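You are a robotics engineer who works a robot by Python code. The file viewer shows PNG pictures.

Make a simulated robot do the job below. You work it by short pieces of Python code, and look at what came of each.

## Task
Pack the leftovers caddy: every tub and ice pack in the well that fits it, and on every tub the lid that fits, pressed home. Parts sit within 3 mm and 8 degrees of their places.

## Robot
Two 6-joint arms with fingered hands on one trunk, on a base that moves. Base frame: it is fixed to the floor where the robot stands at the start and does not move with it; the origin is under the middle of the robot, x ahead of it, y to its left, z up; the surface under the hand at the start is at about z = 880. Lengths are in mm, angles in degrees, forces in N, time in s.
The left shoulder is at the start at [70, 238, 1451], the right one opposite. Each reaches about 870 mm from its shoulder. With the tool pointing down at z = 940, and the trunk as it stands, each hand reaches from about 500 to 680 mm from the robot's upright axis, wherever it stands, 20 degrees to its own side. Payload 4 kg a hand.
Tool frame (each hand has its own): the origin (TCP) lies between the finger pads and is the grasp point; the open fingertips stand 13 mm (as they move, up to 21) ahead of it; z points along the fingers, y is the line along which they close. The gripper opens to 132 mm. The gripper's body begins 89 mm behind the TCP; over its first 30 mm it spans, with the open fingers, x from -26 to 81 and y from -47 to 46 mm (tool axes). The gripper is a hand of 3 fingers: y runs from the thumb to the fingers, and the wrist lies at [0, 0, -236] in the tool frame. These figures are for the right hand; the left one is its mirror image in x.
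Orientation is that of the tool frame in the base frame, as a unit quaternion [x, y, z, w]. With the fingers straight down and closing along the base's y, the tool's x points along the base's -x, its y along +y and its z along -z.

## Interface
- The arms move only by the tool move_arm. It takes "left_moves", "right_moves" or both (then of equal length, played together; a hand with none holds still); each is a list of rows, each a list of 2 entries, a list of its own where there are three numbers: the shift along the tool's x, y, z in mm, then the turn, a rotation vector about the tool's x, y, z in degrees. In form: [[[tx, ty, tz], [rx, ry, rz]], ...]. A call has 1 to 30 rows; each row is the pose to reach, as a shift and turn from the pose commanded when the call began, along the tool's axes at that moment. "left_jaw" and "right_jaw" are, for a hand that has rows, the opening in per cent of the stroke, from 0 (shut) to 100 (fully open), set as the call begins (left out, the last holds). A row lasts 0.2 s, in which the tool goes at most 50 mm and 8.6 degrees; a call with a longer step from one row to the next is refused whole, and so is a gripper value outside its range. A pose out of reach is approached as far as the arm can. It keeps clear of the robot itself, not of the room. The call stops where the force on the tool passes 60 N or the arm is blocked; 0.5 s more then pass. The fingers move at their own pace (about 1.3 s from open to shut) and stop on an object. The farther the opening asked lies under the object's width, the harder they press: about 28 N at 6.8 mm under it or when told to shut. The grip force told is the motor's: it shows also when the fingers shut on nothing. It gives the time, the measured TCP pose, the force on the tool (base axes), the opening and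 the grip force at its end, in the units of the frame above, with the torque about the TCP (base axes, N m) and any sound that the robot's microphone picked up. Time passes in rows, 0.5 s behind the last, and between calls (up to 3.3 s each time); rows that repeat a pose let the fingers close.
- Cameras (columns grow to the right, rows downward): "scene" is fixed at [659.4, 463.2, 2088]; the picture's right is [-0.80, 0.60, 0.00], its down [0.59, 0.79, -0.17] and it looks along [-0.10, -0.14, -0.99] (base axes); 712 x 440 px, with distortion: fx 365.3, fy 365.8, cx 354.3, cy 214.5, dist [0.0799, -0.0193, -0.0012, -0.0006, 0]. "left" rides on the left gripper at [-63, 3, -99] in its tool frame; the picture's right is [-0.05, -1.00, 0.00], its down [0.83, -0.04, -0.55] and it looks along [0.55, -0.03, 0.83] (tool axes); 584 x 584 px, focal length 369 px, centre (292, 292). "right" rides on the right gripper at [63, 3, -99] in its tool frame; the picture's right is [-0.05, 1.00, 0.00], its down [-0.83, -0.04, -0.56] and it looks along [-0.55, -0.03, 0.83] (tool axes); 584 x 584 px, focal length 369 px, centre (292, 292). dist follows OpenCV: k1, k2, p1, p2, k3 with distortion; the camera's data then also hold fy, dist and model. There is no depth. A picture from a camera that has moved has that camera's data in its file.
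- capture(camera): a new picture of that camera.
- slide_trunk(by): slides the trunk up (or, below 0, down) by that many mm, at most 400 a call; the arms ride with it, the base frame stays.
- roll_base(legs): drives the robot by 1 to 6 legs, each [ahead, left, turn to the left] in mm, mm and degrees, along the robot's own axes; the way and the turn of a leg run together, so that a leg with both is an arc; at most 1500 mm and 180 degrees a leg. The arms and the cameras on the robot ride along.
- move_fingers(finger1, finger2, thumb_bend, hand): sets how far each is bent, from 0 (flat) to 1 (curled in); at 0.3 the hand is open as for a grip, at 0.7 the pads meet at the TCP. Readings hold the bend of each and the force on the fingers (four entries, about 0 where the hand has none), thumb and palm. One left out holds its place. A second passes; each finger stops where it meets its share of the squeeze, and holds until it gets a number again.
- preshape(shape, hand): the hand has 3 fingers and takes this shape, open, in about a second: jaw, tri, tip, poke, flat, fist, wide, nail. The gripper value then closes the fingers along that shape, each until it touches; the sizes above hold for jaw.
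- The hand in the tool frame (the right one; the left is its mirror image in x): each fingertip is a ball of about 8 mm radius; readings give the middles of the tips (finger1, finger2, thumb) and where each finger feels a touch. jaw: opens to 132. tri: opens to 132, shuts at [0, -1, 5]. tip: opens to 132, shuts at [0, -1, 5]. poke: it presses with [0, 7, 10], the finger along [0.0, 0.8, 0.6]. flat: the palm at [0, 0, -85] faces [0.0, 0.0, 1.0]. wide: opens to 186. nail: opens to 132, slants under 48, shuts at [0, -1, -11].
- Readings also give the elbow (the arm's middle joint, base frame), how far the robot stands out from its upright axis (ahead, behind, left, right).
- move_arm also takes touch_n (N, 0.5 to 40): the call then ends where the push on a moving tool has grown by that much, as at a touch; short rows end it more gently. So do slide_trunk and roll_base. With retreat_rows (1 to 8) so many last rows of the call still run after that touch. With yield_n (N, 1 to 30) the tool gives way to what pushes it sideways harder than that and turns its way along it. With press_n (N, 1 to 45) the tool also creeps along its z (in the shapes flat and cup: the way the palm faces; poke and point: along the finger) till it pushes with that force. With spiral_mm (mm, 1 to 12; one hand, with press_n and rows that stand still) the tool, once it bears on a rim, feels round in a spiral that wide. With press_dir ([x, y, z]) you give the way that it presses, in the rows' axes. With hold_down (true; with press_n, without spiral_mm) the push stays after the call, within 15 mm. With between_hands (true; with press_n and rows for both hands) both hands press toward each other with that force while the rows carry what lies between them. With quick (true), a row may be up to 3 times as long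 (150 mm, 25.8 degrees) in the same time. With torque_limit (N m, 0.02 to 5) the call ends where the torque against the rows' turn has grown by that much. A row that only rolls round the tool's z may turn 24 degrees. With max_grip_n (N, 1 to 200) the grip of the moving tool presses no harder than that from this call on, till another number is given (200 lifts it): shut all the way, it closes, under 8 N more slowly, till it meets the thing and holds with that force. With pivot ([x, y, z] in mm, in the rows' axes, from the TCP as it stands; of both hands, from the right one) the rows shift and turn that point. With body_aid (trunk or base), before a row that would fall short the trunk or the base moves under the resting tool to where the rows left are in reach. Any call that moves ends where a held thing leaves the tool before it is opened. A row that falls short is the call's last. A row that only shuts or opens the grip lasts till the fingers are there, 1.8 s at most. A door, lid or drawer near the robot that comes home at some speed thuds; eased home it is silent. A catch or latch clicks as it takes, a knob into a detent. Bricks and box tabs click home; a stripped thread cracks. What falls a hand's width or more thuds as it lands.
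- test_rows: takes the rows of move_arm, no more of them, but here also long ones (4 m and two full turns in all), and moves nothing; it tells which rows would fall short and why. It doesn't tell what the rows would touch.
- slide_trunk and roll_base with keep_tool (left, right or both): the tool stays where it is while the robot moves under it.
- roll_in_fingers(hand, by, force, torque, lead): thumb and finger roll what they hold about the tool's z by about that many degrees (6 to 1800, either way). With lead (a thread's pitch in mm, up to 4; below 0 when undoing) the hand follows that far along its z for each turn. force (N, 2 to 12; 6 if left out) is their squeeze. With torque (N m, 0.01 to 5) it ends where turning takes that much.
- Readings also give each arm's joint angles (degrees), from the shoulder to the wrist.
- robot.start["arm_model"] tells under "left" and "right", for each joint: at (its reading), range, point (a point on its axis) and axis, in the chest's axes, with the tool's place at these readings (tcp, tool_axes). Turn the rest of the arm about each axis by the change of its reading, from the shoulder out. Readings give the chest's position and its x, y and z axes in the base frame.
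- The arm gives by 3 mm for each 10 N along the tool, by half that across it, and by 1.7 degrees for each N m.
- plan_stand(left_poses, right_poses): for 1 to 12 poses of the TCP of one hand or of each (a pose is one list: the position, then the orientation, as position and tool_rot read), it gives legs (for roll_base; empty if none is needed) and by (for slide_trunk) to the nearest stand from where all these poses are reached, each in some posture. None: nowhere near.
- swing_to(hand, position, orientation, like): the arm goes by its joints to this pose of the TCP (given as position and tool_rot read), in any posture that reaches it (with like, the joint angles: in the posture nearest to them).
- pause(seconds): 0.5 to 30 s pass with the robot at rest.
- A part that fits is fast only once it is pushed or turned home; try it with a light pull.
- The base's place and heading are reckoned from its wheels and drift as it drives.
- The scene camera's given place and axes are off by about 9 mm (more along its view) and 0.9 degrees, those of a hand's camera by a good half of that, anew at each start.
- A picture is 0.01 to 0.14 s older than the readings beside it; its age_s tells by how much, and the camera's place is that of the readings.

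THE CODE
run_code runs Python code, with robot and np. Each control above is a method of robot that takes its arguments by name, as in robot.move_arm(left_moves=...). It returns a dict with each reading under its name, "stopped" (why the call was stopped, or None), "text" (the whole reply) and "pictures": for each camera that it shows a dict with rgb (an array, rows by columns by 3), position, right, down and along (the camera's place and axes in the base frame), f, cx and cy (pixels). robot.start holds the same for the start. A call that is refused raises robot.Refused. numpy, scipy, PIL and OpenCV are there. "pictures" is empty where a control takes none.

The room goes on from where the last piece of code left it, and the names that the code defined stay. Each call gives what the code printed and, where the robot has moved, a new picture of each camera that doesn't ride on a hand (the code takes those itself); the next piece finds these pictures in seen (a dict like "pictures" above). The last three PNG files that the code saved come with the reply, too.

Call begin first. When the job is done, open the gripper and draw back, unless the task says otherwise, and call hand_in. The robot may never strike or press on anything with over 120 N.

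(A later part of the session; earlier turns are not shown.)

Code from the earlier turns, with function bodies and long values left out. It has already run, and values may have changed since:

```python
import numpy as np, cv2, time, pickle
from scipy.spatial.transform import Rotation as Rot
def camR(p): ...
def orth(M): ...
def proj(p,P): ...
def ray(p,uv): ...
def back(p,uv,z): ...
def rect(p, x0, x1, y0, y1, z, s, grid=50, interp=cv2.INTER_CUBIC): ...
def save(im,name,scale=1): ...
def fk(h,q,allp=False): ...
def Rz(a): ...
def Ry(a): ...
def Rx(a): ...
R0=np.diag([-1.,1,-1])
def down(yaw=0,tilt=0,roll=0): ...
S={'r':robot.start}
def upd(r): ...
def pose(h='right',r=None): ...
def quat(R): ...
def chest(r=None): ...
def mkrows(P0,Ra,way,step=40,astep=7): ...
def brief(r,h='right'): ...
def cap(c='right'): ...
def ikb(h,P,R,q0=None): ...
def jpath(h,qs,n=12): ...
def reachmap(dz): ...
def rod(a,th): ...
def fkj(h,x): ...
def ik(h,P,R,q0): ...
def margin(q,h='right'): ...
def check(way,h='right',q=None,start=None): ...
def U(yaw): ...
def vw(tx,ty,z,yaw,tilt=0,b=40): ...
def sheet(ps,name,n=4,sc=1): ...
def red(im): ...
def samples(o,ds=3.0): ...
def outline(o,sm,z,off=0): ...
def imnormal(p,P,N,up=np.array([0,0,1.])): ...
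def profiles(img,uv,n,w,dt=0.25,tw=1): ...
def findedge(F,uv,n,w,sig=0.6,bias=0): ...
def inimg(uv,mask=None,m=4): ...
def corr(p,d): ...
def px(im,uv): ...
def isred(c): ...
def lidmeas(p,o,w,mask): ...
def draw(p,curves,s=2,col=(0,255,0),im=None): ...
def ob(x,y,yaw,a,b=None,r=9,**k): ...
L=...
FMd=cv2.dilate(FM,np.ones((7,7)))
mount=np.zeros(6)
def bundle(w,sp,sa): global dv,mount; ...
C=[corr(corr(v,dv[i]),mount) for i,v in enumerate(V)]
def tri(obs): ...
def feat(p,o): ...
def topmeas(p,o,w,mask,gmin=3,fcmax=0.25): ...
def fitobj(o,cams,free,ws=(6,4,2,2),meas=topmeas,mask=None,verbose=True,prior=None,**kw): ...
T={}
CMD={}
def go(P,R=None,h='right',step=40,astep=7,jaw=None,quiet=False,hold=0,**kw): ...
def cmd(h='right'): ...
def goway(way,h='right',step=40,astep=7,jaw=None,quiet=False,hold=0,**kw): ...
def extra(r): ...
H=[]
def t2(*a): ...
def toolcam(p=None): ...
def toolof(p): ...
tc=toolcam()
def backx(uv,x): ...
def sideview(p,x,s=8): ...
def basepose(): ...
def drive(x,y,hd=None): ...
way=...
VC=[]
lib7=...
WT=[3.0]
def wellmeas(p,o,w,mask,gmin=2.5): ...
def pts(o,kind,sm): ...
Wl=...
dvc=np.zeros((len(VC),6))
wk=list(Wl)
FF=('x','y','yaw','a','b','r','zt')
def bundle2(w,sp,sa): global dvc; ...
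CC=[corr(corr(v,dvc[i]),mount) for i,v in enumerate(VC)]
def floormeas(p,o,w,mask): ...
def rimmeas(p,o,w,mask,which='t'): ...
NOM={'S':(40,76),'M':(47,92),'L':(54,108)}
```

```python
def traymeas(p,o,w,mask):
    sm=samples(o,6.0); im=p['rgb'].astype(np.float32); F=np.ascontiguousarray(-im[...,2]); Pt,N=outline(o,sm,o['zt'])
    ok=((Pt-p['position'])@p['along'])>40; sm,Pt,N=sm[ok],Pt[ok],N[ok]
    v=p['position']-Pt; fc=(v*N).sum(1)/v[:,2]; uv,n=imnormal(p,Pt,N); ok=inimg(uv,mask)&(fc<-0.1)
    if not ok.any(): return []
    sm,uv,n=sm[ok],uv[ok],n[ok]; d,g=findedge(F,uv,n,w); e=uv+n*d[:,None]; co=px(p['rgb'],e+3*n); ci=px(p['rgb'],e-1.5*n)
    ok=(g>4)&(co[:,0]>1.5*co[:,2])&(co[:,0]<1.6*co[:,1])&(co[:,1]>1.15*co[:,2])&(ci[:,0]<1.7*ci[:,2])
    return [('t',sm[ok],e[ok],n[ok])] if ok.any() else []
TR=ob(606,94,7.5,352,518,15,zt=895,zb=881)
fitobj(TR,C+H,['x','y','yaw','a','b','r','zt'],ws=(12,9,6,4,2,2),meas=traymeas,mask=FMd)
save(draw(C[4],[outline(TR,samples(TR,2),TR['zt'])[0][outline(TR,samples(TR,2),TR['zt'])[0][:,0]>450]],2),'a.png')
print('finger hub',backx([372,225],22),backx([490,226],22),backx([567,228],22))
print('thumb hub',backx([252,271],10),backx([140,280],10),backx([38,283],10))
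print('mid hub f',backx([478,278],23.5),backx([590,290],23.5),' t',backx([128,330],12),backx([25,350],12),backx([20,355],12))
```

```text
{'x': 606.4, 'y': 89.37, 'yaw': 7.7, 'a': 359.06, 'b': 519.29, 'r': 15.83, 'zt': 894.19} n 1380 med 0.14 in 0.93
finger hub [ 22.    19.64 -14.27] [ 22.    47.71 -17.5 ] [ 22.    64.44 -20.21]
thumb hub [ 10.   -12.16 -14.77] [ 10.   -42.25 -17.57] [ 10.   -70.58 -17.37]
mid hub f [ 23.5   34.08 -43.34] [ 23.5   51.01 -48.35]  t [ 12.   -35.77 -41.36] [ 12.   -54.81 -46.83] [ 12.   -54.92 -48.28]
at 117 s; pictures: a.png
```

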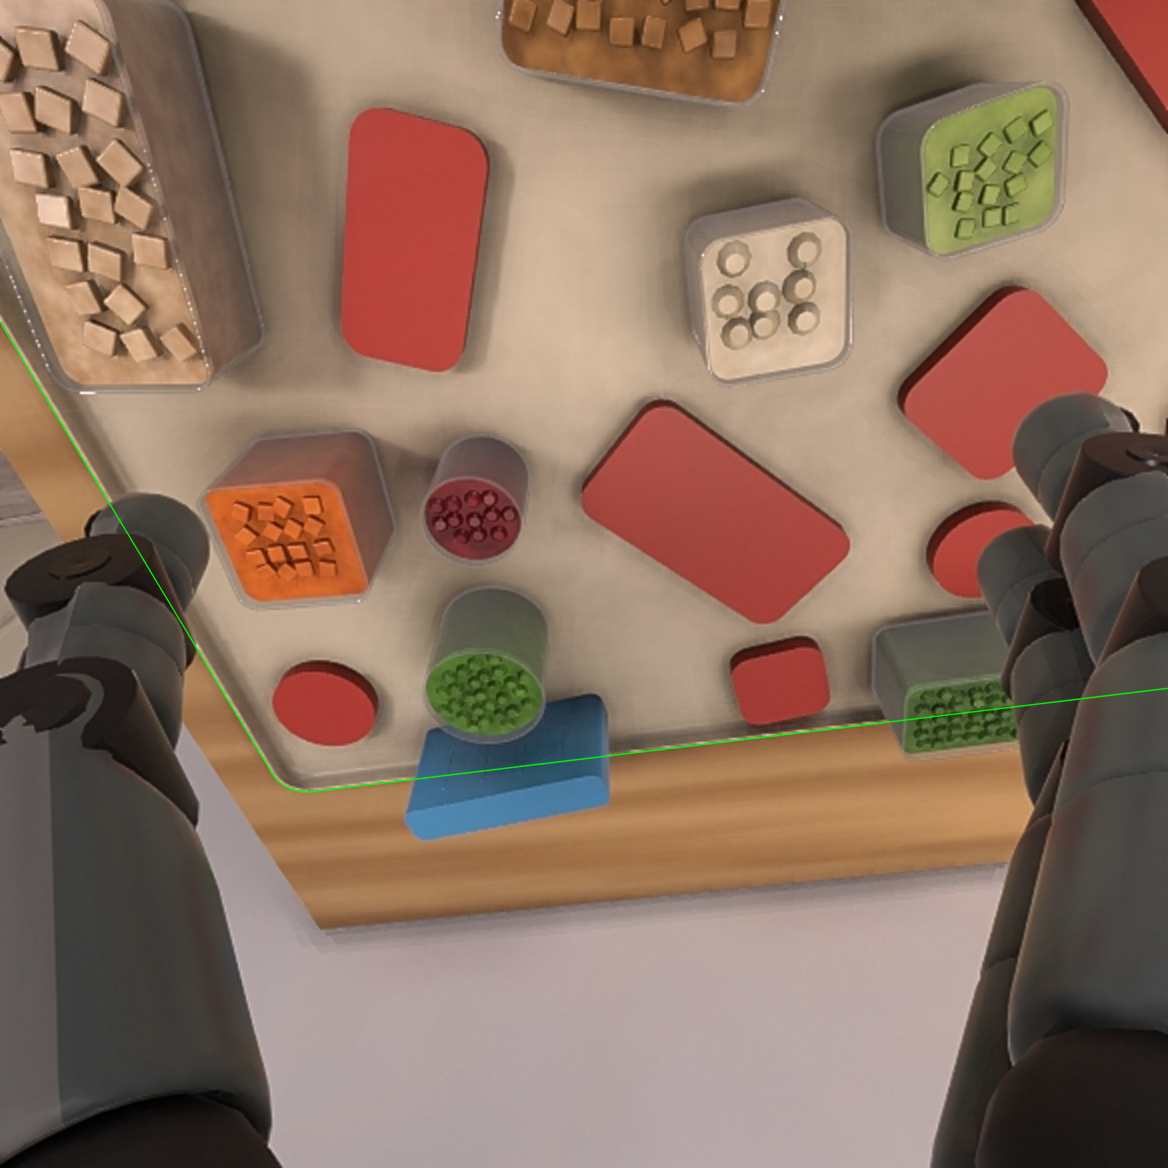

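```python
lib8 = r'''
def fingers(w):
    t=w/2+8; I=lambda v:np.interp(t,[1,37.5,74.5],v); ch=[]
    for x in (12,-12): ch.append([[x,t,5,8.3],[x,I([19.6,47.7,64.4]),I([-14.3,-17.5,-20.2]),9],[x,I([34,51,52]),I([-43,-48,-49]),10.5],[x,32,-92,11]])
    ch.append([[0,-t-0.7,4.3,8.3],[0,-I([12.2,42.3,70.6]),I([-14.8,-17.6,-17.4]),9],[0,-I([35.8,54.8,55]),I([-41.4,-46.8,-48]),10.5],[0,-32,-92,12]])
    out=[]
    for c in ch:
        c=np.array(c,float)
        for i in range(3): out+=[c[i]+(c[i+1]-c[i])*s for s in np.linspace(0,1,9)]
    return np.array(out)
def sdf2(o,P):
    q=(P[:,:2]-[o['x'],o['y']])@Rz(o['yaw'])[:2,:2]; a,b,r=o['a'],o['b'],o['r']
    if o.get('round'): b=a; r=a/2
    d=np.abs(q)-[a/2-r,b/2-r]; return np.linalg.norm(np.maximum(d,0),axis=1)+np.minimum(d.max(1),0)-r
def clear(P,yaw,w,obs,tray=False):
    f=fingers(w); Q=f[:,:3]@down(yaw).T+P; best=(99,'')
    for k,o in obs.items():
        d=sdf2(o,Q); dz=Q[:,2]-o['zt']; D=np.where(dz>0,np.hypot(np.maximum(d,0),dz),d)-f[:,3]; best=min(best,(round(D.min(),1),k))
    if tray:
        d=np.abs(sdf2(TR,Q)+1.5)-1.5; dz=Q[:,2]-TR['zt']; D=np.where(dz>0,np.hypot(np.maximum(d,0),dz),d)-f[:,3]; best=min(best,(round(D.min(),1),'tray'))
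    return best
HT={'S':42,'M':46,'L':50}; ZT=883.6; ZW=887.0
def hgt(k): return 56 if k[0]=='i' else HT[k[1]]
def body(k,at,z0):
    if k[0]=='i': a,b,r=100,22,6
    else: b=NOM[k[1]][0]; a=NOM[k[1]][1] if k[0]=='r' else b; r=8
    return dict(x=at['x'],y=at['y'],yaw=at['yaw'],a=a,b=b,r=r,round=k[0]=='c',zb=z0,zt=z0+hgt(k))
def lidbody(k,at,z0):
    o=body(k,at,0); o.update(a=o['a']+5.2,b=o['b']+5.2,r=10.8,zb=z0,zt=z0+8.8); return o
def wrap(a,p=360): return (a+p/2)%p-p/2
def yaws(k,o):
    if k[0]=='c': ys=np.arange(-150,151,15)
    else: ys=[wrap(o['yaw']+d) for d in ((0,90,180,270) if k[0]=='s' else (0,180))]
    return [float(y) for y in ys if -150<=y<=165]
'''
open('lib8.py','w').write(lib8); exec(lib8)
for k in T:
    if k[0]!='i': 
        b=NOM[k[1]][0]; T[k].update(b=b-3,a=(NOM[k[1]][1] if k[0]=='r' else b)-3,r=6.9)
    else: T[k].update(a=100.2,b=22.1,r=6.3)
for k in L: L[k].update({f:lidbody(k,L[k],0)[f] for f in 'abr'})
fitobj(T['rM'],C+H[:2],['x','y','zt','yaw'],mask=FMd)
order=['sS','rS','cS','sM','cM','rM','sL','rL','cL','i1','i2']
onT={k:body(k,T[k],ZT) for k in T}; inW={}
for k in order:
    o=onT.pop(k); obs=dict(onT); obs.update({'L'+j:L[j] for j in L}); z=o['zt']-5
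    print(k,'pick',[(round(y),*clear([o['x'],o['y'],z],y,o['b']+14,obs,True)) for y in yaws(k,o)][::1 if k[0]!='c' else 2])
    o=body(k,Wl[k],ZW); z=o['zt']-5
    print('   place',[(round(y),*clear([o['x'],o['y'],z],y,o['b']+6,inW)) for y in ([-87,3,93] if k[0]=='c' else yaws(k,o))]); inW[k]=o
for k in order[:9]:
    o=inW.pop(k); lo=lidbody(k,o,o['zt']-6.8); z=lo['zb']+13.5
    print(k,'lid place',[(round(y),*clear([o['x'],o['y'],z],y,lo['b']+6,inW)) for y in ([-87,-45,3,45,93] if k[0]=='c' else yaws(k,o))]); inW[k]=lo
    print('   pick',[(round(y),*clear([L[k]['x'],L[k]['y'],ZT+13.5],y,lo['b']+10,{j:L[j] for j in order[order.index(k)+1:9]},True)) for y in yaws(k,L[k])][::1 if k[0]!='c' else 2])
```

```text
{'x': 736.13, 'y': 217.33, 'zt': 926.66, 'yaw': 98.17} n 431 med 0.25 in 0.83
sS pick [(15, np.float64(-5.2), 'sM'), (105, np.float64(-0.0), 'cM'), (-75, np.float64(3.7), 'cM')]
   place [(3, 99, ''), (93, 99, ''), (-87, 99, '')]
rS pick [(80, np.float64(14.8), 'tray'), (-100, np.float64(12.6), 'sM')]
   place [(93, np.float64(20.0), 'sS'), (-87, np.float64(9.8), 'sS')]
cS pick [(-150, np.float64(-9.3), 'sL'), (-120, np.float64(2.7), 'cL'), (-90, np.float64(2.4), 'cL'), (-60, np.float64(5.4), 'cL'), (-30, np.float64(1.5), 'sL'), (0, np.float64(-4.8), 'sL'), (30, np.float64(-0.7), 'sL'), (60, np.float64(14.4), 'cL'), (90, np.float64(7.0), 'cL'), (120, np.float64(8.4), 'sL'), (150, np.float64(-8.1), 'sL')]
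   place [(-87, np.float64(5.2), 'rS'), (3, np.float64(35.6), 'rS'), (93, np.float64(9.0), 'rS')]
sM pick [(8, np.float64(39.9), 'LsL'), (98, np.float64(29.7), 'LrL'), (-82, np.float64(24.0), 'LrL')]
   place [(3, np.float64(13.6), 'rS'), (93, np.float64(40.7), 'sS'), (-87, np.float64(28.6), 'sS')]
cM pick [(-150, np.float64(21.8), 'tray'), (-120, np.float64(17.8), 'tray'), (-90, np.float64(18.5), 'tray'), (-60, np.float64(18.0), 'tray'), (-30, np.float64(18.5), 'tray'), (0, np.float64(20.1), 'LrM'), (30, np.float64(17.5), 'tray'), (60, np.float64(17.6), 'tray'), (90, np.float64(17.4), 'tray'), (120, np.float64(17.1), 'tray'), (150, np.float64(17.1), 'tray')]
   place [(-87, np.float64(44.4), 'rS'), (3, np.float64(14.9), 'rS'), (93, np.float64(44.5), 'rS')]
rM pick [(98, np.float64(18.4), 'tray'), (-82, np.float64(17.5), 'tray')]
   place [(93, np.float64(7.9), 'sM'), (-87, np.float64(2.4), 'sM')]
sL pick [(3, np.float64(36.4), 'cL'), (93, np.float64(7.3), 'rL'), (-87, np.float64(11.5), 'rL')]
   place [(3, np.float64(12.6), 'cS'), (93, np.float64(1.5), 'cM'), (-87, np.float64(1.9), 'cM')]
rL pick [(-2, np.float64(30.9), 'LrS')]
   place [(93, np.float64(3.5), 'cM'), (-87, np.float64(12.2), 'cM')]
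cL pick [(-150, np.float64(19.5), 'i1'), (-120, np.float64(1.4), 'i1'), (-90, np.float64(-5.3), 'i1'), (-60, np.float64(-5.3), 'i1'), (-30, np.float64(1.8), 'i1'), (0, np.float64(22.3), 'i1'), (30, np.float64(31.8), 'i1'), (60, np.float64(11.8), 'i1'), (90, np.float64(0.4), 'i1'), (120, np.float64(0.5), 'i1'), (150, np.float64(12.3), 'i1')]
   place [(-87, np.float64(2.4), 'sM'), (3, np.float64(0.1), 'sS'), (93, np.float64(0.8), 'sM')]
i1 pick [(105, np.float64(28.4), 'tray'), (-75, np.float64(27.4), 'tray')]
   place [(3, np.float64(5.4), 'sM')]
i2 pick [(9, np.float64(27.5), 'tray')]
   place [(3, np.float64(9.0), 'cM')]
sS lid place [(3, np.float64(-2.8), 'cL'), (93, np.float64(10.8), 'rS'), (-87, np.float64(12.3), 'rS')]
   pick [(15, np.float64(13.2), 'tray'), (105, np.float64(-4.1), 'tray'), (-75, np.float64(-6.3), 'tray')]
rS lid place [(93, np.float64(9.5), 'cS'), (-87, np.float64(2.0), 'rL')]
   pick [(164, np.float64(61.8), 'rL'), (-16, np.float64(51.8), 'rL')]
cS lid place [(-87, np.float64(5.8), 'rS'), (-45, np.float64(7.3), 'rS'), (3, np.float64(3.0), 'rM'), (45, np.float64(8.2), 'sL'), (93, np.float64(6.7), 'rS')]
   pick [(-150, np.float64(16.8), 'rL'), (-120, np.float64(12.6), 'sL'), (-90, np.float64(-4.1), 'sL'), (-60, np.float64(-0.1), 'sL'), (-30, np.float64(18.3), 'sL'), (0, np.float64(15.9), 'rL'), (30, np.float64(19.8), 'sL'), (60, np.float64(0.8), 'sL'), (90, np.float64(-6.2), 'sL'), (120, np.float64(-7.6), 'sL'), (150, np.float64(6.3), 'sL')]
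sM lid place [(3, np.float64(3.1), 'i1'), (93, np.float64(0.9), 'cL'), (-87, np.float64(0.7), 'cL')]
   pick [(72, np.float64(-7.9), 'tray'), (162, np.float64(-8.8), 'tray'), (-108, np.float64(-7.1), 'tray'), (-18, np.float64(-6.2), 'tray')]
cM lid place [(-87, np.float64(-1.9), 'rL'), (-45, np.float64(0.1), 'rL'), (3, np.float64(2.6), 'i2'), (45, np.float64(3.1), 'sL'), (93, np.float64(-1.3), 'rL')]
   pick [(-150, np.float64(-7.6), 'tray'), (-120, np.float64(-0.7), 'tray'), (-90, np.float64(2.7), 'tray'), (-60, np.float64(2.5), 'tray'), (-30, np.float64(1.6), 'tray'), (0, np.float64(-6.1), 'tray'), (30, np.float64(-3.7), 'tray'), (60, np.float64(8.8), 'tray'), (90, np.float64(5.0), 'tray'), (120, np.float64(6.9), 'tray'), (150, np.float64(-5.7), 'tray')]
rM lid place [(93, np.float64(5.3), 'sM'), (-87, np.float64(2.4), 'sM')]
   pick [(49, np.float64(34.1), 'tray'), (-131, np.float64(33.1), 'sL')]
sL lid place [(3, np.float64(10.2), 'cS'), (93, np.float64(-0.9), 'cM'), (-87, np.float64(1.2), 'cM')]
   pick [(51, np.float64(27.8), 'rL'), (141, np.float64(32.5), 'cL'), (-129, np.float64(26.7), 'rL'), (-39, np.float64(23.2), 'cL')]
rL lid place [(93, np.float64(2.8), 'cM'), (-87, np.float64(9.4), 'cM')]
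   pick [(52, np.float64(87.7), 'tray'), (-128, np.float64(77.2), 'tray')]
cL lid place [(-87, np.float64(-0.1), 'sM'), (-45, np.float64(6.9), 'sS'), (3, np.float64(0.9), 'sS'), (45, np.float64(2.8), 'sS'), (93, np.float64(0.1), 'sM')]
   pick [(-150, np.float64(0.3), 'tray'), (-120, np.float64(13.9), 'tray'), (-90, np.float64(34.5), 'tray'), (-60, np.float64(12.8), 'tray'), (-30, np.float64(-1.2), 'tray'), (0, np.float64(-4.1), 'tray'), (30, np.float64(-4.2), 'tray'), (60, np.float64(4.3), 'tray'), (90, np.float64(22.8), 'tray'), (120, np.float64(24.0), 'tray'), (150, np.float64(6.1), 'tray')]
at 117 s; pictures: none, as the robot has not moved
```

```python
lib9 = r'''
def xf(c,R,t):
    q=dict(c); q['position']=R@c['position']+t
    for k in ('right','down','along'): q[k]=R@c[k]
    return q
def pert(c,d):
    R=cv2.Rodrigues(np.radians(np.asarray(d[3:6],float)))[0]
    return xf(c,R,c['position']+d[:3]-R@c['position'])
def toolw(c):
    R=orth(camR(c))@orth(camR(tc)).T; return c['position']-R@tc['position'],R
def yawof(R): return float(np.degrees(np.arctan2(-R[1,0],-R[0,0])))
def hull(m,c,P,grow=0):
    P=P[((P-c['position'])@c['along'])>15]
    if len(P)<3: return
    h=cv2.convexHull(np.clip(proj(c,P),-3000,3000).astype(np.int32)); cv2.fillConvexPoly(m,h,1)
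    if grow: cv2.polylines(m,[h],True,1,2*grow)
def prism(o):
    sm=samples(o,4); return np.vstack([pts(o,'t',sm),pts(o,'b',sm)])
def fmask(w,grow=2.5):
    m=np.zeros((584,584),np.uint8)
    f=fingers(w); f=np.vstack([f,f[9]+[4,0,0,0],f[36]+[4,0,0,0],f[63]+[4,0,0,0]])
    for s in f:
        z=(s[:3]-tc['position'])@tc['along']
        if z<15: continue
        u=proj(tc,s[None,:3])[0]; cv2.circle(m,(int(u[0]),int(u[1])),int((s[3]+grow)*369/z*(1+0.15*np.hypot(*(u-292))/292)),1,-1)
    cv2.fillPoly(m,[np.array([[0,330],[100,330],[106,410],[150,584],[0,584]]),np.array([[584,300],[505,330],[470,520],[450,584],[584,584]])],1)
    return m
def pts(o,kind,sm):
    if kind in 'tb': P=outline(o,sm,o['z'+kind])[0]
    else: P=outline(o,sm,o['zt'],WT[0] if kind=='o' else 0)[0]
    if o.get('tx') or o.get('ty'):
        c=np.array([o['x'],o['y'],o['zt']]); P=(P-c)@cv2.Rodrigues(np.radians([o.get('tx',0),o.get('ty',0),0.]))[0].T+c
    return P
def items(fr):
    if fr=='caddy': return [(o,wellmeas) for o in Wl.values()]
    return [(TR,traymeas)]+[(L[k],lidmeas) for k in L if ST['L'+k]=='tray']+[(T[k],topmeas) for k in T if ST[k]=='tray']
def scenemask(c,fr,base):
    m=base.copy()
    if fr=='caddy':
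        for k in PL:
            hull(m,c,prism(PL[k]),4)
            if ST.get('L'+k)=='caddy': hull(m,c,prism(lidbody(k,PL[k],PL[k]['zt']-6.8)),4)
    return m
def coarse(c,fr,mask,rng=36,angs=(-1.5,0,1.5)):
    im=cv2.GaussianBlur(c['rgb'].astype(np.float32),(0,0),1.2); groups=[]
    if fr=='caddy':
        F=im.mean(-1); A=[];B=[]
        for o in Wl.values():
            sm=samples(o,8); a=outline(o,sm,o['zt'],1.4)[0]; A+=[a,a]; B+=[outline(o,sm,o['zt'],-2.5)[0],outline(o,sm,o['zt'],5.3)[0]]
        groups.append((F,np.vstack(A),np.vstack(B),25))
    else:
        for o,ms in items(fr):
            sm=samples(o,8 if o is not TR else 16)
            if o is TR: groups.append((im[...,2]-0.6*im[...,0],outline(o,sm,o['zt'],-2)[0],outline(o,sm,o['zt'],3)[0],25))
            else: groups.append((im[...,0]-im[...,1]*1.3 if ms is lidmeas else -feat(dict(rgb=im),o),outline(o,sm,o['zt'],-2)[0],outline(o,sm,o['zt'],2.5)[0],40))
    g=np.arange(-rng,rng+.1,2.0); D=np.stack(np.meshgrid(g,g,[0],indexing='ij'),-1).reshape(-1,3); best=(-1e9,)
    for a in angs:
        ca=pert(c,np.array([0,0,0,0,0,a])); sc=np.zeros(len(D))
        for F,A,B,cl in groups:
            ok=((A-ca['position'])@ca['along'])>60; ok&=inimg(proj(ca,A),None,-60); A,B=A[ok],B[ok]
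            if not len(A): continue
            ua=proj(ca,A[None]-D[:,None]); ub=proj(ca,B[None]-D[:,None])
            ia=np.clip(np.round(ua).astype(int),0,583); ib=np.clip(np.round(ub).astype(int),0,583)
            v=(ua.min(-1)>0)&(ua.max(-1)<583)&(mask[ia[...,1],ia[...,0]]==0)
            sc+=(np.clip(F[ia[...,1],ia[...,0]]-F[ib[...,1],ib[...,0]],-cl,cl)*v).sum(1)
        i=sc.argmax()
        if sc[i]>best[0]: best=(sc[i],D[i],a)
    return pert(c,np.r_[best[1],0,0,best[2]])
def refine(c,fr,base,ws=(5,3,2,2)):
    c0=c; d=np.zeros(6); pw=np.array([.01,.01,1/0.7,1/0.06,1/0.06,.1])
    for w in ws:
        c=pert(c0,d); mask=scenemask(c,fr,base)
        M=[(pts(o,kind,sm),e,n) for o,ms in items(fr) for kind,sm,e,n in ms(c,o,w,mask)]
        if not M: return c,0,9,9
        P,E,N=[np.vstack(z) for z in zip(*M)]
        f=lambda x:((proj(pert(c0,x),P)-E)*N).sum(1)
        r=f(d); J=np.stack([(f(d+0.01*e)-r)/0.01 for e in np.eye(6)],1); dx=np.zeros(6)
        for it in range(12):
            rr=r+J@dx; sc=max(0.15,1.5*np.median(np.abs(rr))); W=1/(1+(rr/(2*sc))**2)/(3*sc)**2
            Hh=J.T@(J*W[:,None])+np.diag(pw**2); dx=-np.linalg.solve(Hh,J.T@(W*r)+pw**2*d)
        d=d+dx; r=f(d)
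    c=pert(c0,d); lev=toolw(c)[0]+[0,0,-30]-c['position']; A=np.zeros((2,6)); A[:,:2]=np.eye(2); A[:,3:]=np.radians(np.cross(np.eye(3),lev).T[:2])
    return c,len(r),float(np.median(np.abs(r))),float(np.sqrt(np.trace(A@np.linalg.inv(Hh)@A.T)))
def wid(): return S['r']['right_grip_width']
def hcam(p): return dict(xf(tc,R0,np.zeros(3)),rgb=p['rgb'])
def basemask(p):
    m=fmask(wid())
    if HELD: hull(m,hcam(p),prism(HELD['body']),6)
    return m
def rawcam():
    p=corr(cap(),mount); R,t=G[FR[0]]; return p,xf(p,R.T,-R.T@t)
def look(full=False,quiet=False):
    p,c0=rawcam(); fr=FR[0]; base=basemask(p)
    c=coarse(c0,fr,base) if full else c0
    c,n,med,sd=refine(c,fr,base)
    P,R=toolw(c); P0,R00=toolw(c0); good=n>60 and med<0.3 and sd<0.5
    if not quiet or not good: print('look n %d med %.2f sd %.2f'%(n,med,sd),'tool',P,'yaw %.2f'%yawof(R),'tilt',np.degrees(R[:2,2]),'shift',P-P0,'%.2f'%(yawof(R)-yawof(R00)),'' if good else 'BAD')
    if good:
        Po,Ro=toolw(p); Rg=Rz(yawof(Ro)-yawof(R)); t=Po-Rg@P; t[2]=0; G[fr]=(Rg,t); CMD['right']=(P,R)
    else: c=c0
    c['good']=good; S['c']=c
    return c
def cmd(h='right'):
    if h not in CMD: CMD[h]=toolw(rawcam()[1]) if h=='right' else pose(h)
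    return CMD[h]
def setframe(fr): FR[0]=fr; CMD.clear()
def w2o(P,R=None):
    Rg,t=G[FR[0]]; return (Rg@np.array(P,float)+t, None if R is None else Rg@R)
def chk(way): return check([w2o(P,R) for P,R in way])
def overlay(c,name='a.png',s=2,more=()):
    fr=FR[0]; cv_=[pts(o,'t' if fr=='tray' else 'i',samples(o,1.5)) for o,_ in items(fr) if o is not TR]
    im=draw(c,cv_,s)
    if more: im=draw(c,more,s,(255,255,0),im)
    if HELD:
        o=HELD['fit']; im=draw(hcam(c),[pts(o,'t',samples(o,1.5))],s,(0,255,255),im)
    save(im,name)
'''
open('lib9.py','w').write(lib9); exec(lib9)
ST={k:'tray' for k in T}; ST.update({'L'+k:'tray' for k in L}); PL={}; HELD={}
G={'tray':(np.eye(3),np.zeros(3)),'caddy':(np.eye(3),np.array([12.,-9,0]))}; FR=['caddy']; CMD.clear()
t=time.time(); c=look(True); print(time.time()-t,G)
overlay(c); m=fmask(wid()); save((c['rgb']*(1-0.5*m[...,None])+60*m[...,None]*np.array([0,0,1])).astype(np.uint8),'b.png')
```

```text
look n 357 med 0.04 sd 0.09 tool [ 617.89  811.19 1011.09] yaw 69.90 tilt [-0.19 -0.15] shift [12.1  -8.41  0.43] -0.03 
2.630558967590332 {'tray': (array([[1., 0., 0.],
       [0., 1., 0.],
       [0., 0., 1.]]), array([0., 0., 0.])), 'caddy': (array([[ 1., -0.,  0.],
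       [ 0.,  1.,  0.],
       [ 0.,  0.,  1.]]), array([ 0.39, -0.96,  0.  ]))}
at 117 s; pictures: a.png, b.png
```

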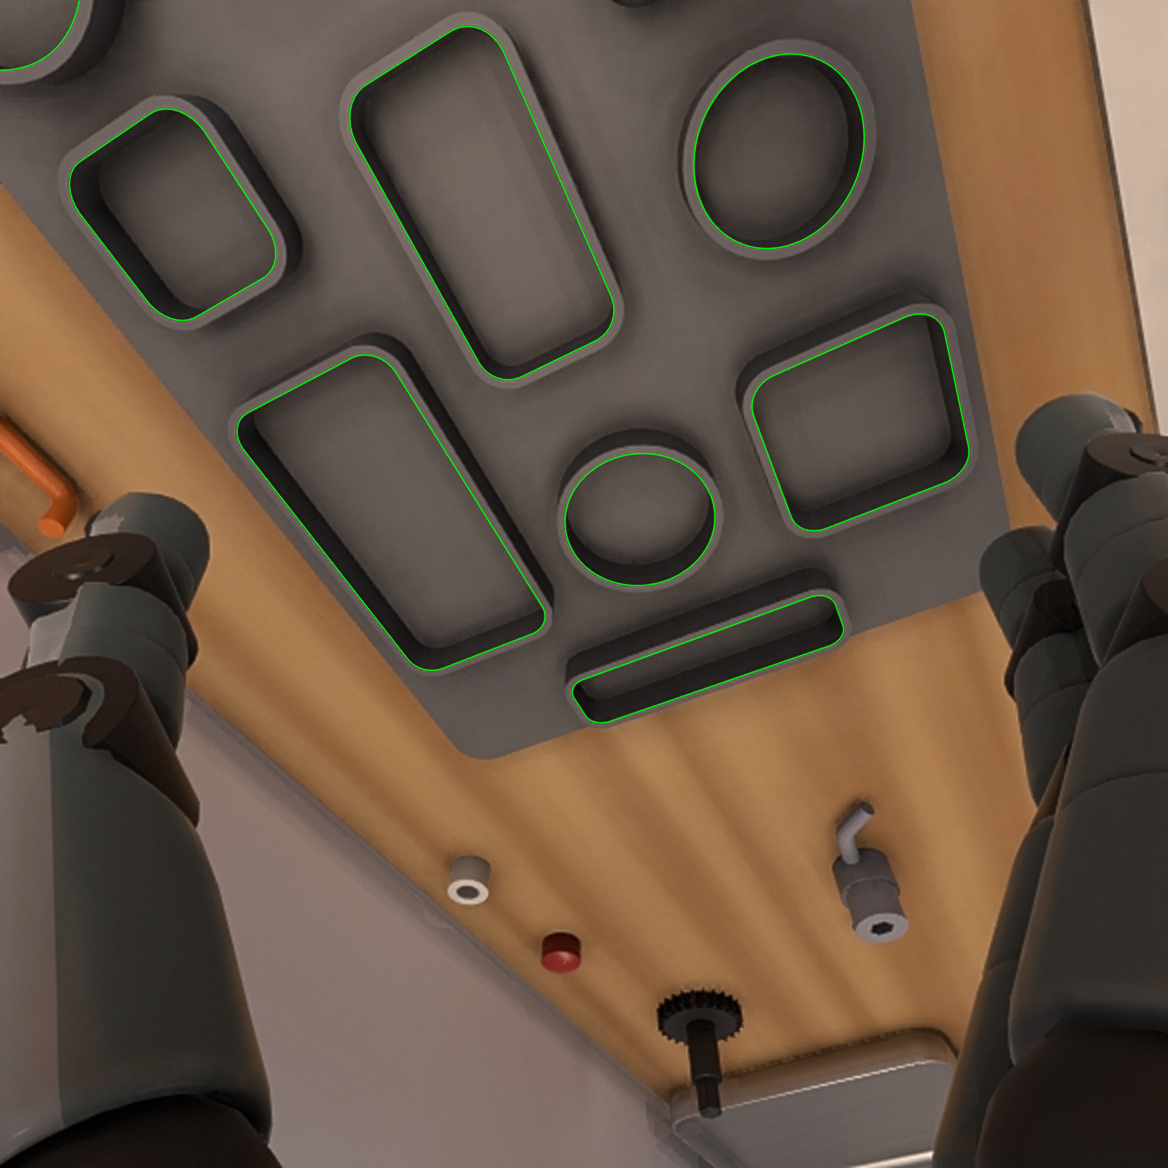

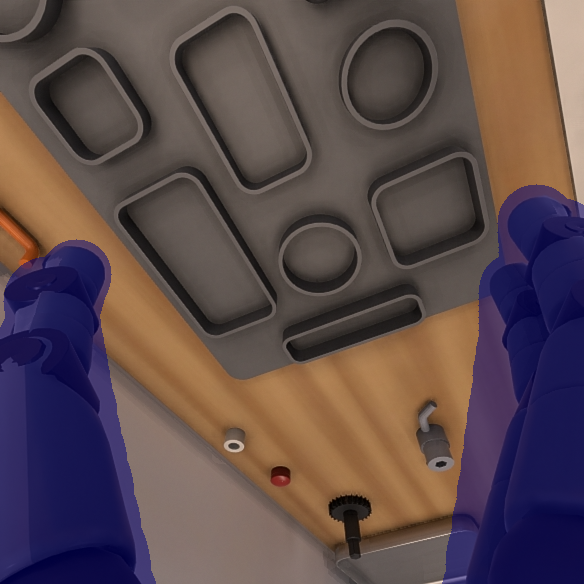

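```python
ys=np.arange(-440,-701,-20); print('    ',ys)
for x in range(520,339,-20):
    row=[]
    for y in ys:
        m=99; q=[0,55,0,85,55,-90,-40]
        for dz in (-590,-480,-375):
            q,e=ik('right',np.array([x,y,dz]),down(-45),q); m=min(m,margin(q) if e<1 else -99)
        row.append(int(m))
    print(x,np.array(row))
print(S['r']['chest position'],S['r']['trunk travel left (down, up)'])
```

```text
[-440 -460 -480 -500 -520 -540 -560 -580 -600 -620 -640 -660 -680 -700]
520 [  3   4   6   7 -99 -99 -99 -99 -99 -99 -99 -99 -99 -99]
500 [  3   4   6   7   9   7 -99 -99 -99 -99 -99 -99 -99 -99]
480 [  3   5   6   8   9  11  12 -99 -99 -99 -99 -99 -99 -99]
460 [  4   6   8  10  11  13  14  15 -99 -99 -99 -99 -99 -99]
440 [  6   9  11  13  14  16  17  17  16 -99 -99 -99 -99 -99]
420 [ 10  12  15  17  19  21  22  22  22  16 -99 -99 -99 -99]
400 [ 15  18  22  24  27  29  30  30  29  25  14 -99 -99 -99]
380 [ 22  26  28  30  32 -99 -99 -99  35  32  23  11 -99 -99]
360 [ 26 -99 -99 -99 -99 -99 -99 -99 -99 -99 -99 -99   4 -99]
340 [-99 -99 -99 -99 -99 -99 -99 -99 -99 -99 -99 -99 -99 -99]
[91.5, 285.2, 1484.2] [-930.0, 10.0]
at 117 s; pictures: none, as the robot has not moved
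```

```python
lib10 = r'''
ZC=1112.
def o2w(P):
    Rg,t=G[FR[0]]; return Rg.T@(np.array(P,float)-t)
def turnway(P,yaw):
    P0,Ra=cmd(); y0=yawof(Ra); n=max(1,int(np.ceil(abs(yaw-y0)/60)))
    return [(P0+(np.array(P)-P0)*k/n,down(y0+(yaw-y0)*k/n)) for k in range(1,n+1)]
def safe(way,**kw):
    ck=chk(way)
    if min(m for m,_ in ck)<2: raise RuntimeError('reach %s'%ck)
    r=goway(way,**kw)
    if r['bad']: raise RuntimeError('move ended early')
    return r
def travel(fr,x,y,yaw,jaw=None):
    Rg,t=G[fr]; Po=Rg@np.array([x,y,0])+t; lim=min(170,170-0.06*(y-150)) 
    yr=-max(530,x-lim); xr=412 if yr>-580 else 402
    P,R=cmd()
    if P[2]<ZC-30: safe([([P[0],P[1],ZC-30],down(yawof(R)))],quiet=True,step=30)
    b=basepose(); Pc=o2w(np.r_[b[:2],0]+Rz(b[2])@[xr,yr,ZC])
    safe(turnway(Pc,yaw),quiet=True,jaw=jaw)
    hd=91+yawof(Rg@R0); B=Po-Rz(hd)@[xr,yr,0]
    for i in range(3):
        b=basepose()
        if np.hypot(*(b[:2]-B[:2]))<12: break
        r=drive(B[0],B[1],hd if abs(hd-b[2])>1.5 else None)
        if r['stopped']: raise RuntimeError('drive stopped')
    setframe(fr); upd(robot.pause(seconds=0.5))
    c=look(True)
    if not c['good']: overlay(c); raise RuntimeError('localisation')
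    return c
def jw(w): return float(np.clip(w/1.31,0,100))
'''
open('lib10.py','w').write(lib10); exec(lib10)
k='rS'; c=travel('tray',T[k]['x'],T[k]['y'],T[k]['yaw']); overlay(c); print(G)
```

```text
base [-40.4, -349.0, 90.8] stop None
base [-41.3, -365.6, 91.1] stop None
look n 1027 med 0.09 sd 0.10 tool [ 480.91   61.97 1108.79] yaw 80.41 tilt [ 0.09 -0.12] shift [-1.55  5.12 -0.29] 0.59 
{'tray': (array([[ 1.  ,  0.01,  0.  ],
       [-0.01,  1.  , -0.  ],
       [-0.  ,  0.  ,  1.  ]]), array([ 0.94, -0.2 ,  0.  ])), 'caddy': (array([[ 1., -0.,  0.],
       [ 0.,  1.,  0.],
       [ 0.,  0.,  1.]]), array([ 0.39, -0.96,  0.  ]))}
at 125 s; pictures: scene, a.png
```

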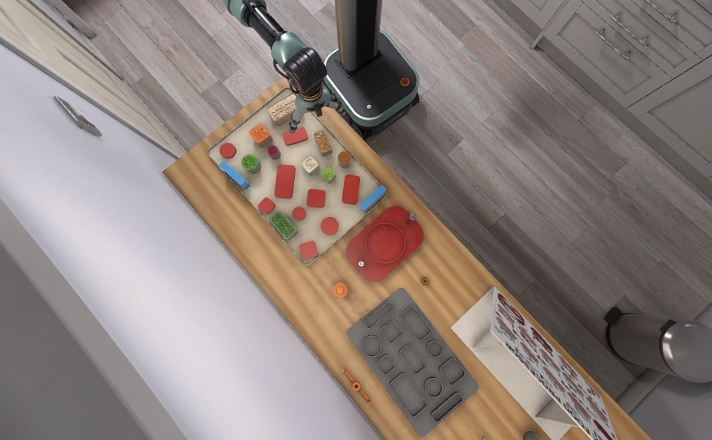

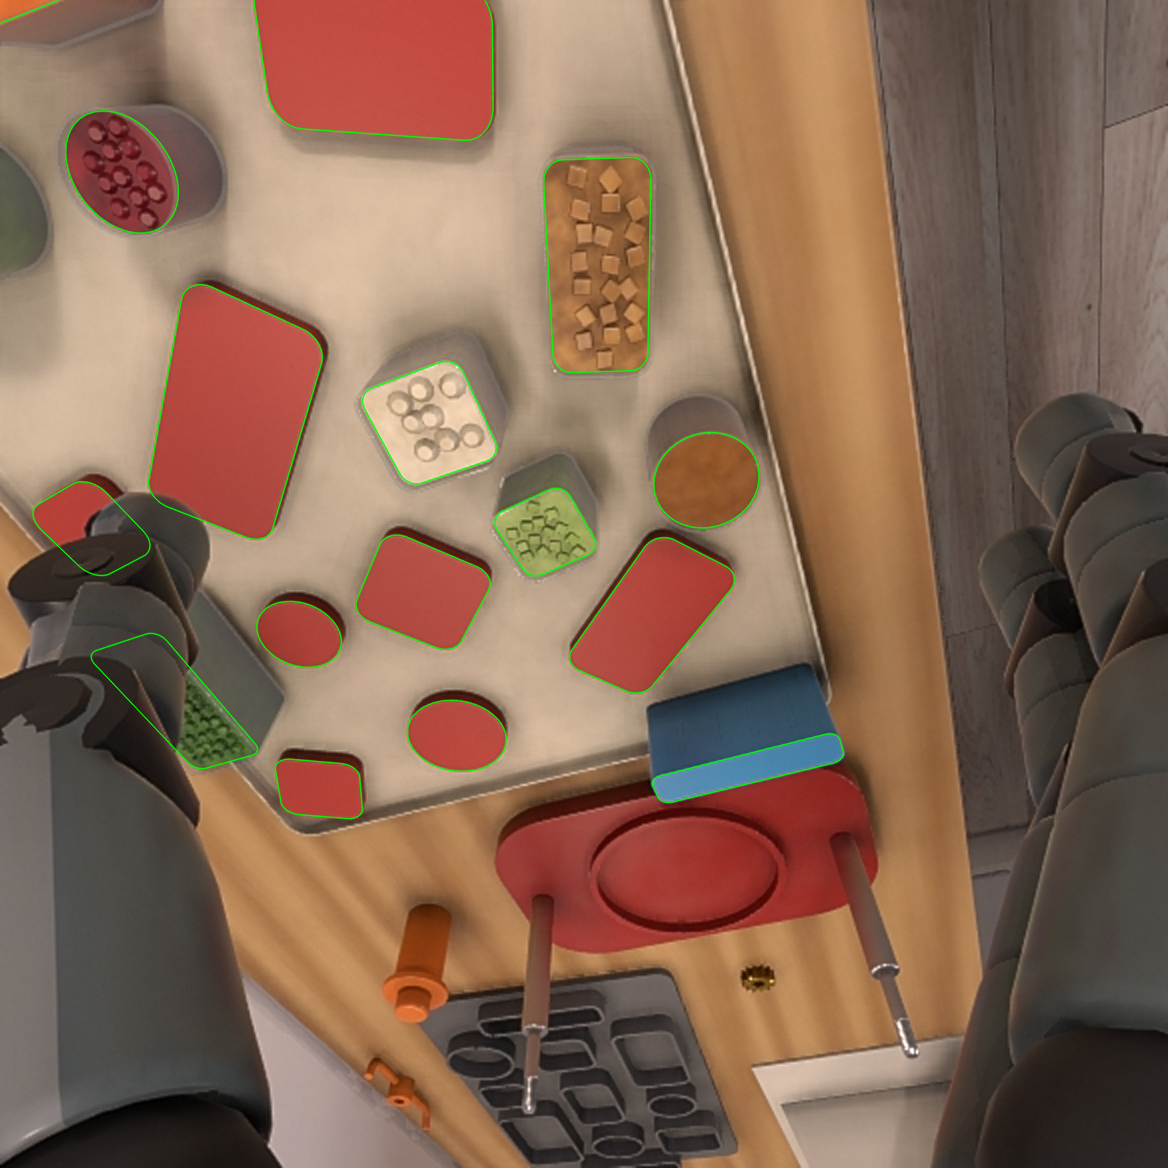

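```python
def servo(P,yaw,tol=0.4,n=3,R=None):
    R=down(yaw) if R is None else R
    for i in range(n):
        safe([(P,R)],quiet=True,step=25,hold=2); c=look(quiet=True)
        if not c['good']: overlay(c); raise RuntimeError('localisation')
        Pw,Rw=toolw(c); e=Pw-P; ea=np.degrees(Rot.from_matrix(Rw@R.T).as_rotvec())
        print('  servo err',e,ea)
        if np.hypot(*e[:2])<tol and abs(e[2])<1.5 and np.abs(ea).max()<0.4: break
    return c
o=T[k]; bd=body(k,o,ZT); yaw=o['yaw']
go(*cmd(),jaw=jw(bd['b']+14),quiet=True,hold=2)
c=servo(np.array([o['x'],o['y'],bd['zt']+25]),yaw)
q=dict(o); fitobj(q,[c],['x','y','yaw','a','b'],ws=(4,2,2),mask=fmask(wid())); print(o)
c=servo(np.array([o['x'],o['y'],bd['zt']-5]),yaw,n=1)
q=dict(o); fitobj(q,[c],['x','y','yaw','a','b'],ws=(4,2,2),mask=fmask(wid()))
overlay(c,more=[pts(bd,'t',samples(bd,1)),pts(bd,'b',samples(bd,1))]); brief(S['r'])
```

```text
servo err [ 0.24 -1.28  0.69] [ 0.15 -0.03 -0.08]
  servo err [-1.03  0.39 -0.07] [ 0.14 -0.01 -0.09]
  servo err [ 0.35 -0.35 -0.79] [-0.16  0.19  0.21]
{'x': 478.71, 'y': 56.41, 'yaw': 79.58, 'a': 72.44, 'b': 37.17} n 100 med 0.09 in 0.95
{'x': np.float64(478.70830511649893), 'y': np.float64(56.395519191115525), 'yaw': np.float64(79.5832447918207), 'a': 73, 'b': 37, 'r': 6.9, 'round': False, 'zt': np.float64(921.3289066990598), 'zb': 883.8, 'col': 'warm', 'rim': np.float64(925.6263852248924)}
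  servo err [1.17 1.24 0.14] [-0.06 -0.41  0.17]
{'x': 478.74, 'y': 56.53, 'yaw': 79.58, 'a': 72.14, 'b': 37.16} n 98 med 0.10 in 0.96
right P [483.7  54.1 921.1] ypr [78.97 -0.03 -0.32] F [0.3, 0.1, -0.4] T [0.0, 0.02, -0.01] w 54.9 g 0.1 stop None
at 132 s; pictures: scene, a.png
```

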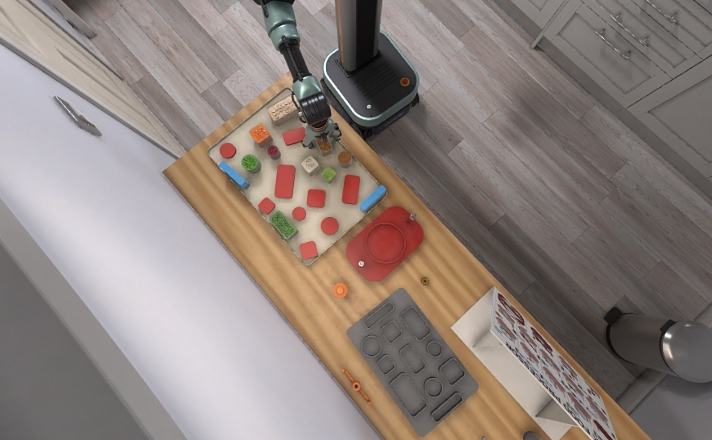

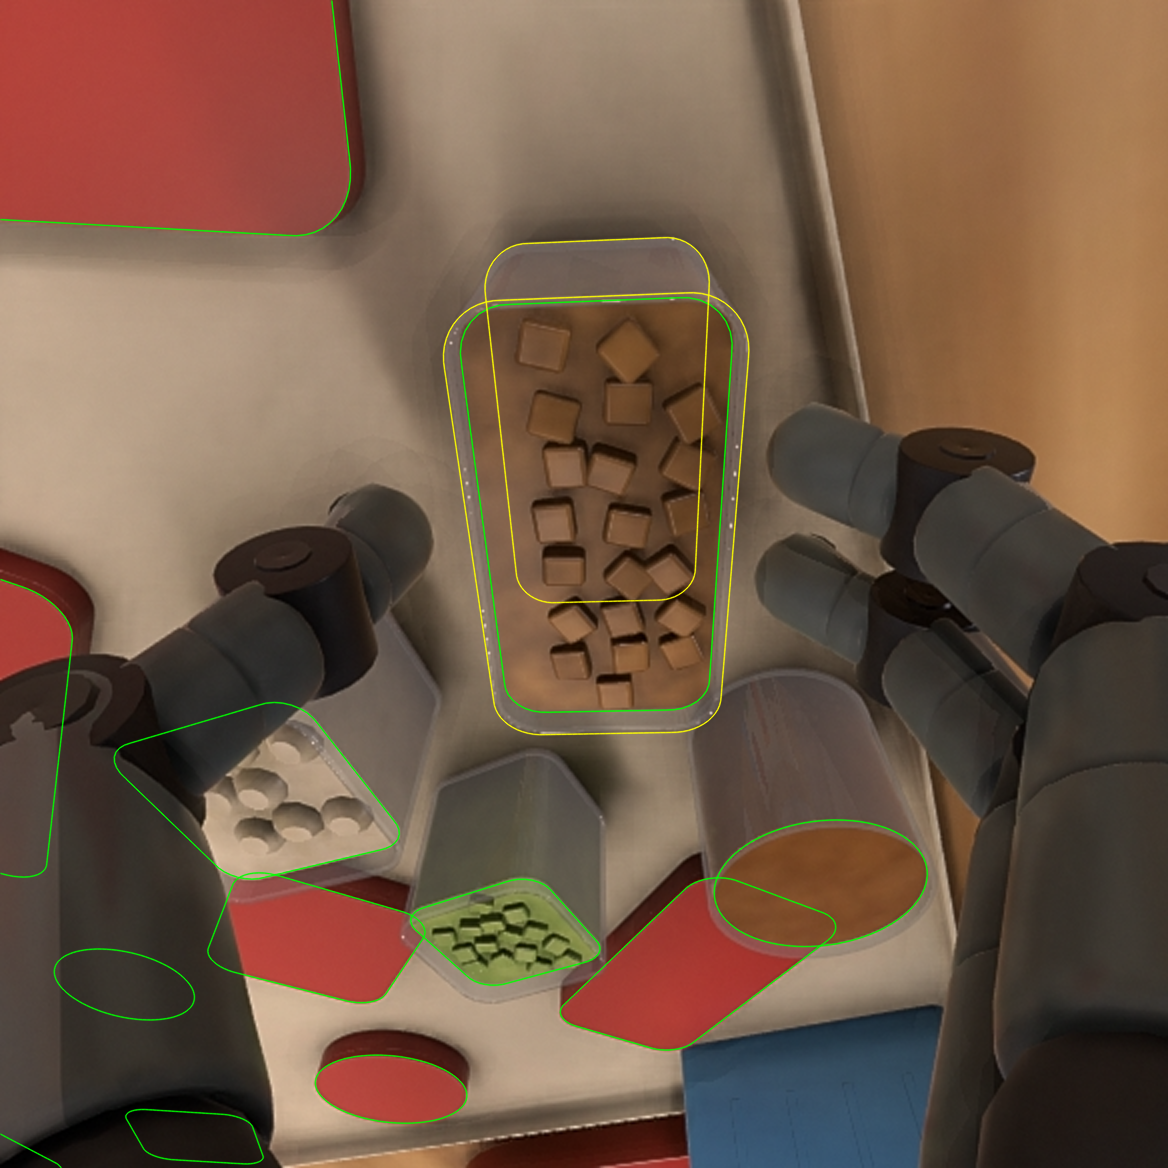

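```python
lib11 = r'''
def tohand(o,P,R):
    # world object -> hand-up frame
    M=R0@R.T; q=dict(o); c=M@(np.array([o['x'],o['y'],o['zt']])-P); dz=o['zt']-o['zb']
    u=M@U(o['yaw']); n=M@np.array([0,0,1.])
    q.update(x=c[0],y=c[1],zt=c[2],zb=c[2]-dz,yaw=np.degrees(np.arctan2(u[1],u[0])),tx=np.degrees(-n[1]),ty=np.degrees(n[0])); return q
def edgeset(p,o,kind,sel,F,w,mask,gmin,ds=1.5,test=None):
    sm=samples(o,ds); P=pts(o,kind,sm); N=outline(o,sm,0)[1]
    v=p['position']-P; fc=(v*N).sum(1)/v[:,2]; uv,n=imnormal(p,P,N); ok=inimg(uv,mask)&sel(fc)
    if not ok.any(): return []
    sm,uv,n=sm[ok],uv[ok],n[ok]; d,g=findedge(F,uv,n,w,sig=0.8); e=uv+n*d[:,None]; ok=g>gmin
    if test is not None: ok&=test(px(p['rgb'],e-3*n),px(p['rgb'],e+3*n))
    return [(kind,sm[ok],e[ok],n[ok])] if ok.any() else []
def heldmeas(p,o,w,mask):
    if o.get('col'):
        return edgeset(p,o,'t',lambda fc:fc<(0.2 if o['col']!='blue' else 9),feat(p,o),w,mask,1.2)
    im=p['rgb'].astype(np.float32); F=np.ascontiguousarray(im[...,1]-im[...,0])
    return edgeset(p,o,'t',lambda fc:(fc<-0.02)|(fc>0.25),F,w,mask,3,test=lambda i,o_:isred(i))+edgeset(p,o,'b',lambda fc:fc>0.2,F,w,mask,1.5,test=lambda i,o_:isred(i)&~isred(o_))
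def fitpose(c,o,mask,sig,ws=(10,6,3,2),meas=heldmeas):
    free=[f for f in sig if not (f=='yaw' and o['round'])]; x0=np.array([o.get(f,0) for f in free],float); x=x0.copy(); pw=np.array([1/sig[f] for f in free]); dz=o['zt']-o['zb']
    for w in ws:
        M=meas(c,o,w,mask)
        if not M: return 0,9,None
        def f(x):
            o.update(dict(zip(free,x))); o['zb']=o['zt']-dz
            return np.concatenate([((proj(c,pts(o,kind,sm))-e)*n).sum(1) for kind,sm,e,n in M])
        r=f(x); J=np.stack([(f(x+0.01*e)-r)/0.01 for e in np.eye(len(x))],1); dx=np.zeros(len(x))
        for it in range(15):
            rr=r+J@dx; sc=max(0.2,1.5*np.median(np.abs(rr))); W=1/(1+(rr/(2*sc))**2)/(4*sc)**2
            Hh=J.T@(J*W[:,None])+np.diag(pw**2); dx=-np.linalg.solve(Hh,J.T@(W*r)+pw**2*(x-x0))
        x=x+dx; r=f(x)
    return len(r),float(np.median(np.abs(r))),dict(zip(free,np.round(np.sqrt(np.diag(np.linalg.inv(Hh))),2).tolist()))
def sho(o): return ' '.join('%s %.2f'%(f,o.get(f,0)) for f in ('x','y','zt','yaw','tx','ty'))
def fitheld(p,sz=0.4,st=0.5,ws=(10,6,3,2),quiet=False):
    o=HELD['fit']; n,med,sd=fitpose(hcam(p),o,fmask(wid(),1.0),dict(x=5,y=5,yaw=5,zt=sz,tx=st,ty=st),ws)
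    b=HELD['body']; b.update({f:o.get(f,0) for f in ('x','y','yaw','tx','ty')},zt=o['zt']+HELD['up']); b['zb']=b['zt']-HELD['h']
    if not quiet: print('held',sho(o),'n',n,'med %.2f'%med,sd)
    return n,med
def hold(key,fit,bd,c):
    P,R=toolw(c); HELD.clear(); HELD.update(key=key,fit=tohand(fit,P,R),body=tohand(bd,P,R),up=bd['zt']-fit['zt'],h=bd['zt']-bd['zb']); ST[key]='hand'
def shut(force=15):
    r=go(*cmd(),jaw=0,max_grip_n=force,quiet=True,hold=3); brief(r); print('   fingers',r['right_finger forces'],r['right_fingertips']); return r
'''
open('lib11.py','w').write(lib11); exec(lib11)
c=servo(np.array([o['x'],o['y'],bd['zt']-5]),yaw,n=1)
shut(); hold(k,o,bd,c); print('pred',sho(HELD['fit']))
c=look(); fitheld(c)
P,R=cmd(); r=go(P+[0,0,40],R,step=10,hold=2); c=look(); fitheld(c); 
b=HELD['body']; im=draw(hcam(c),[pts(b,'t',samples(b,1)),pts(b,'b',samples(b,1)),pts(HELD['fit'],'t',samples(b,1))],2); save(im,'a.png')
```

```text
servo err [-0.42  0.73  0.33] [ 0.2   0.06 -0.33]
right P [481.2  51.8 920.9] ypr [78.72 -0.31  0.19] F [0.7, -0.6, -0.1] T [0.0, -0.04, 0.01] w 36.5 g 14.9 stop None
   fingers [6.5, 6.5, 0.0, 0.0, 13.3, 0.0] [[12.4, 25.3, 5.2], [-11.4, 25.4, 5.1], [-0.3, -27.4, 3.1]]
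pred x -0.64 y -0.54 zt 0.41 yaw 0.33 tx -0.10 ty 0.19
look n 321 med 0.19 sd 0.12 tool [478.67  56.96 920.92] yaw 79.33 tilt [-0.09  0.19] shift [ 0.22 -0.24  0.18] 0.07 
held x -1.23 y -0.40 zt 0.93 yaw 0.25 tx -0.37 ty 0.31 n 90 med 0.11 {'x': 0.17, 'y': 0.04, 'yaw': 0.09, 'zt': 0.15, 'tx': 0.37, 'ty': 0.28}
right P [481.3  50.9 959.3] ypr [78.55  0.18  0.15] F [-0.6, -0.1, -2.0] T [0.04, 0.01, 0.01] w 36.1 g 15.4 stop None
look n 486 med 0.10 sd 0.06 tool [478.47  56.88 960.02] yaw 79.24 tilt [-0.24 -0.22] shift [-1.76  0.12 -0.33] 0.03 
held x -1.11 y -0.28 zt 0.82 yaw 0.19 tx -0.52 ty 0.34 n 88 med 0.19 {'x': 0.19, 'y': 0.06, 'yaw': 0.13, 'zt': 0.19, 'tx': 0.42, 'ty': 0.32}
at 136 s; pictures: scene, a.png
```

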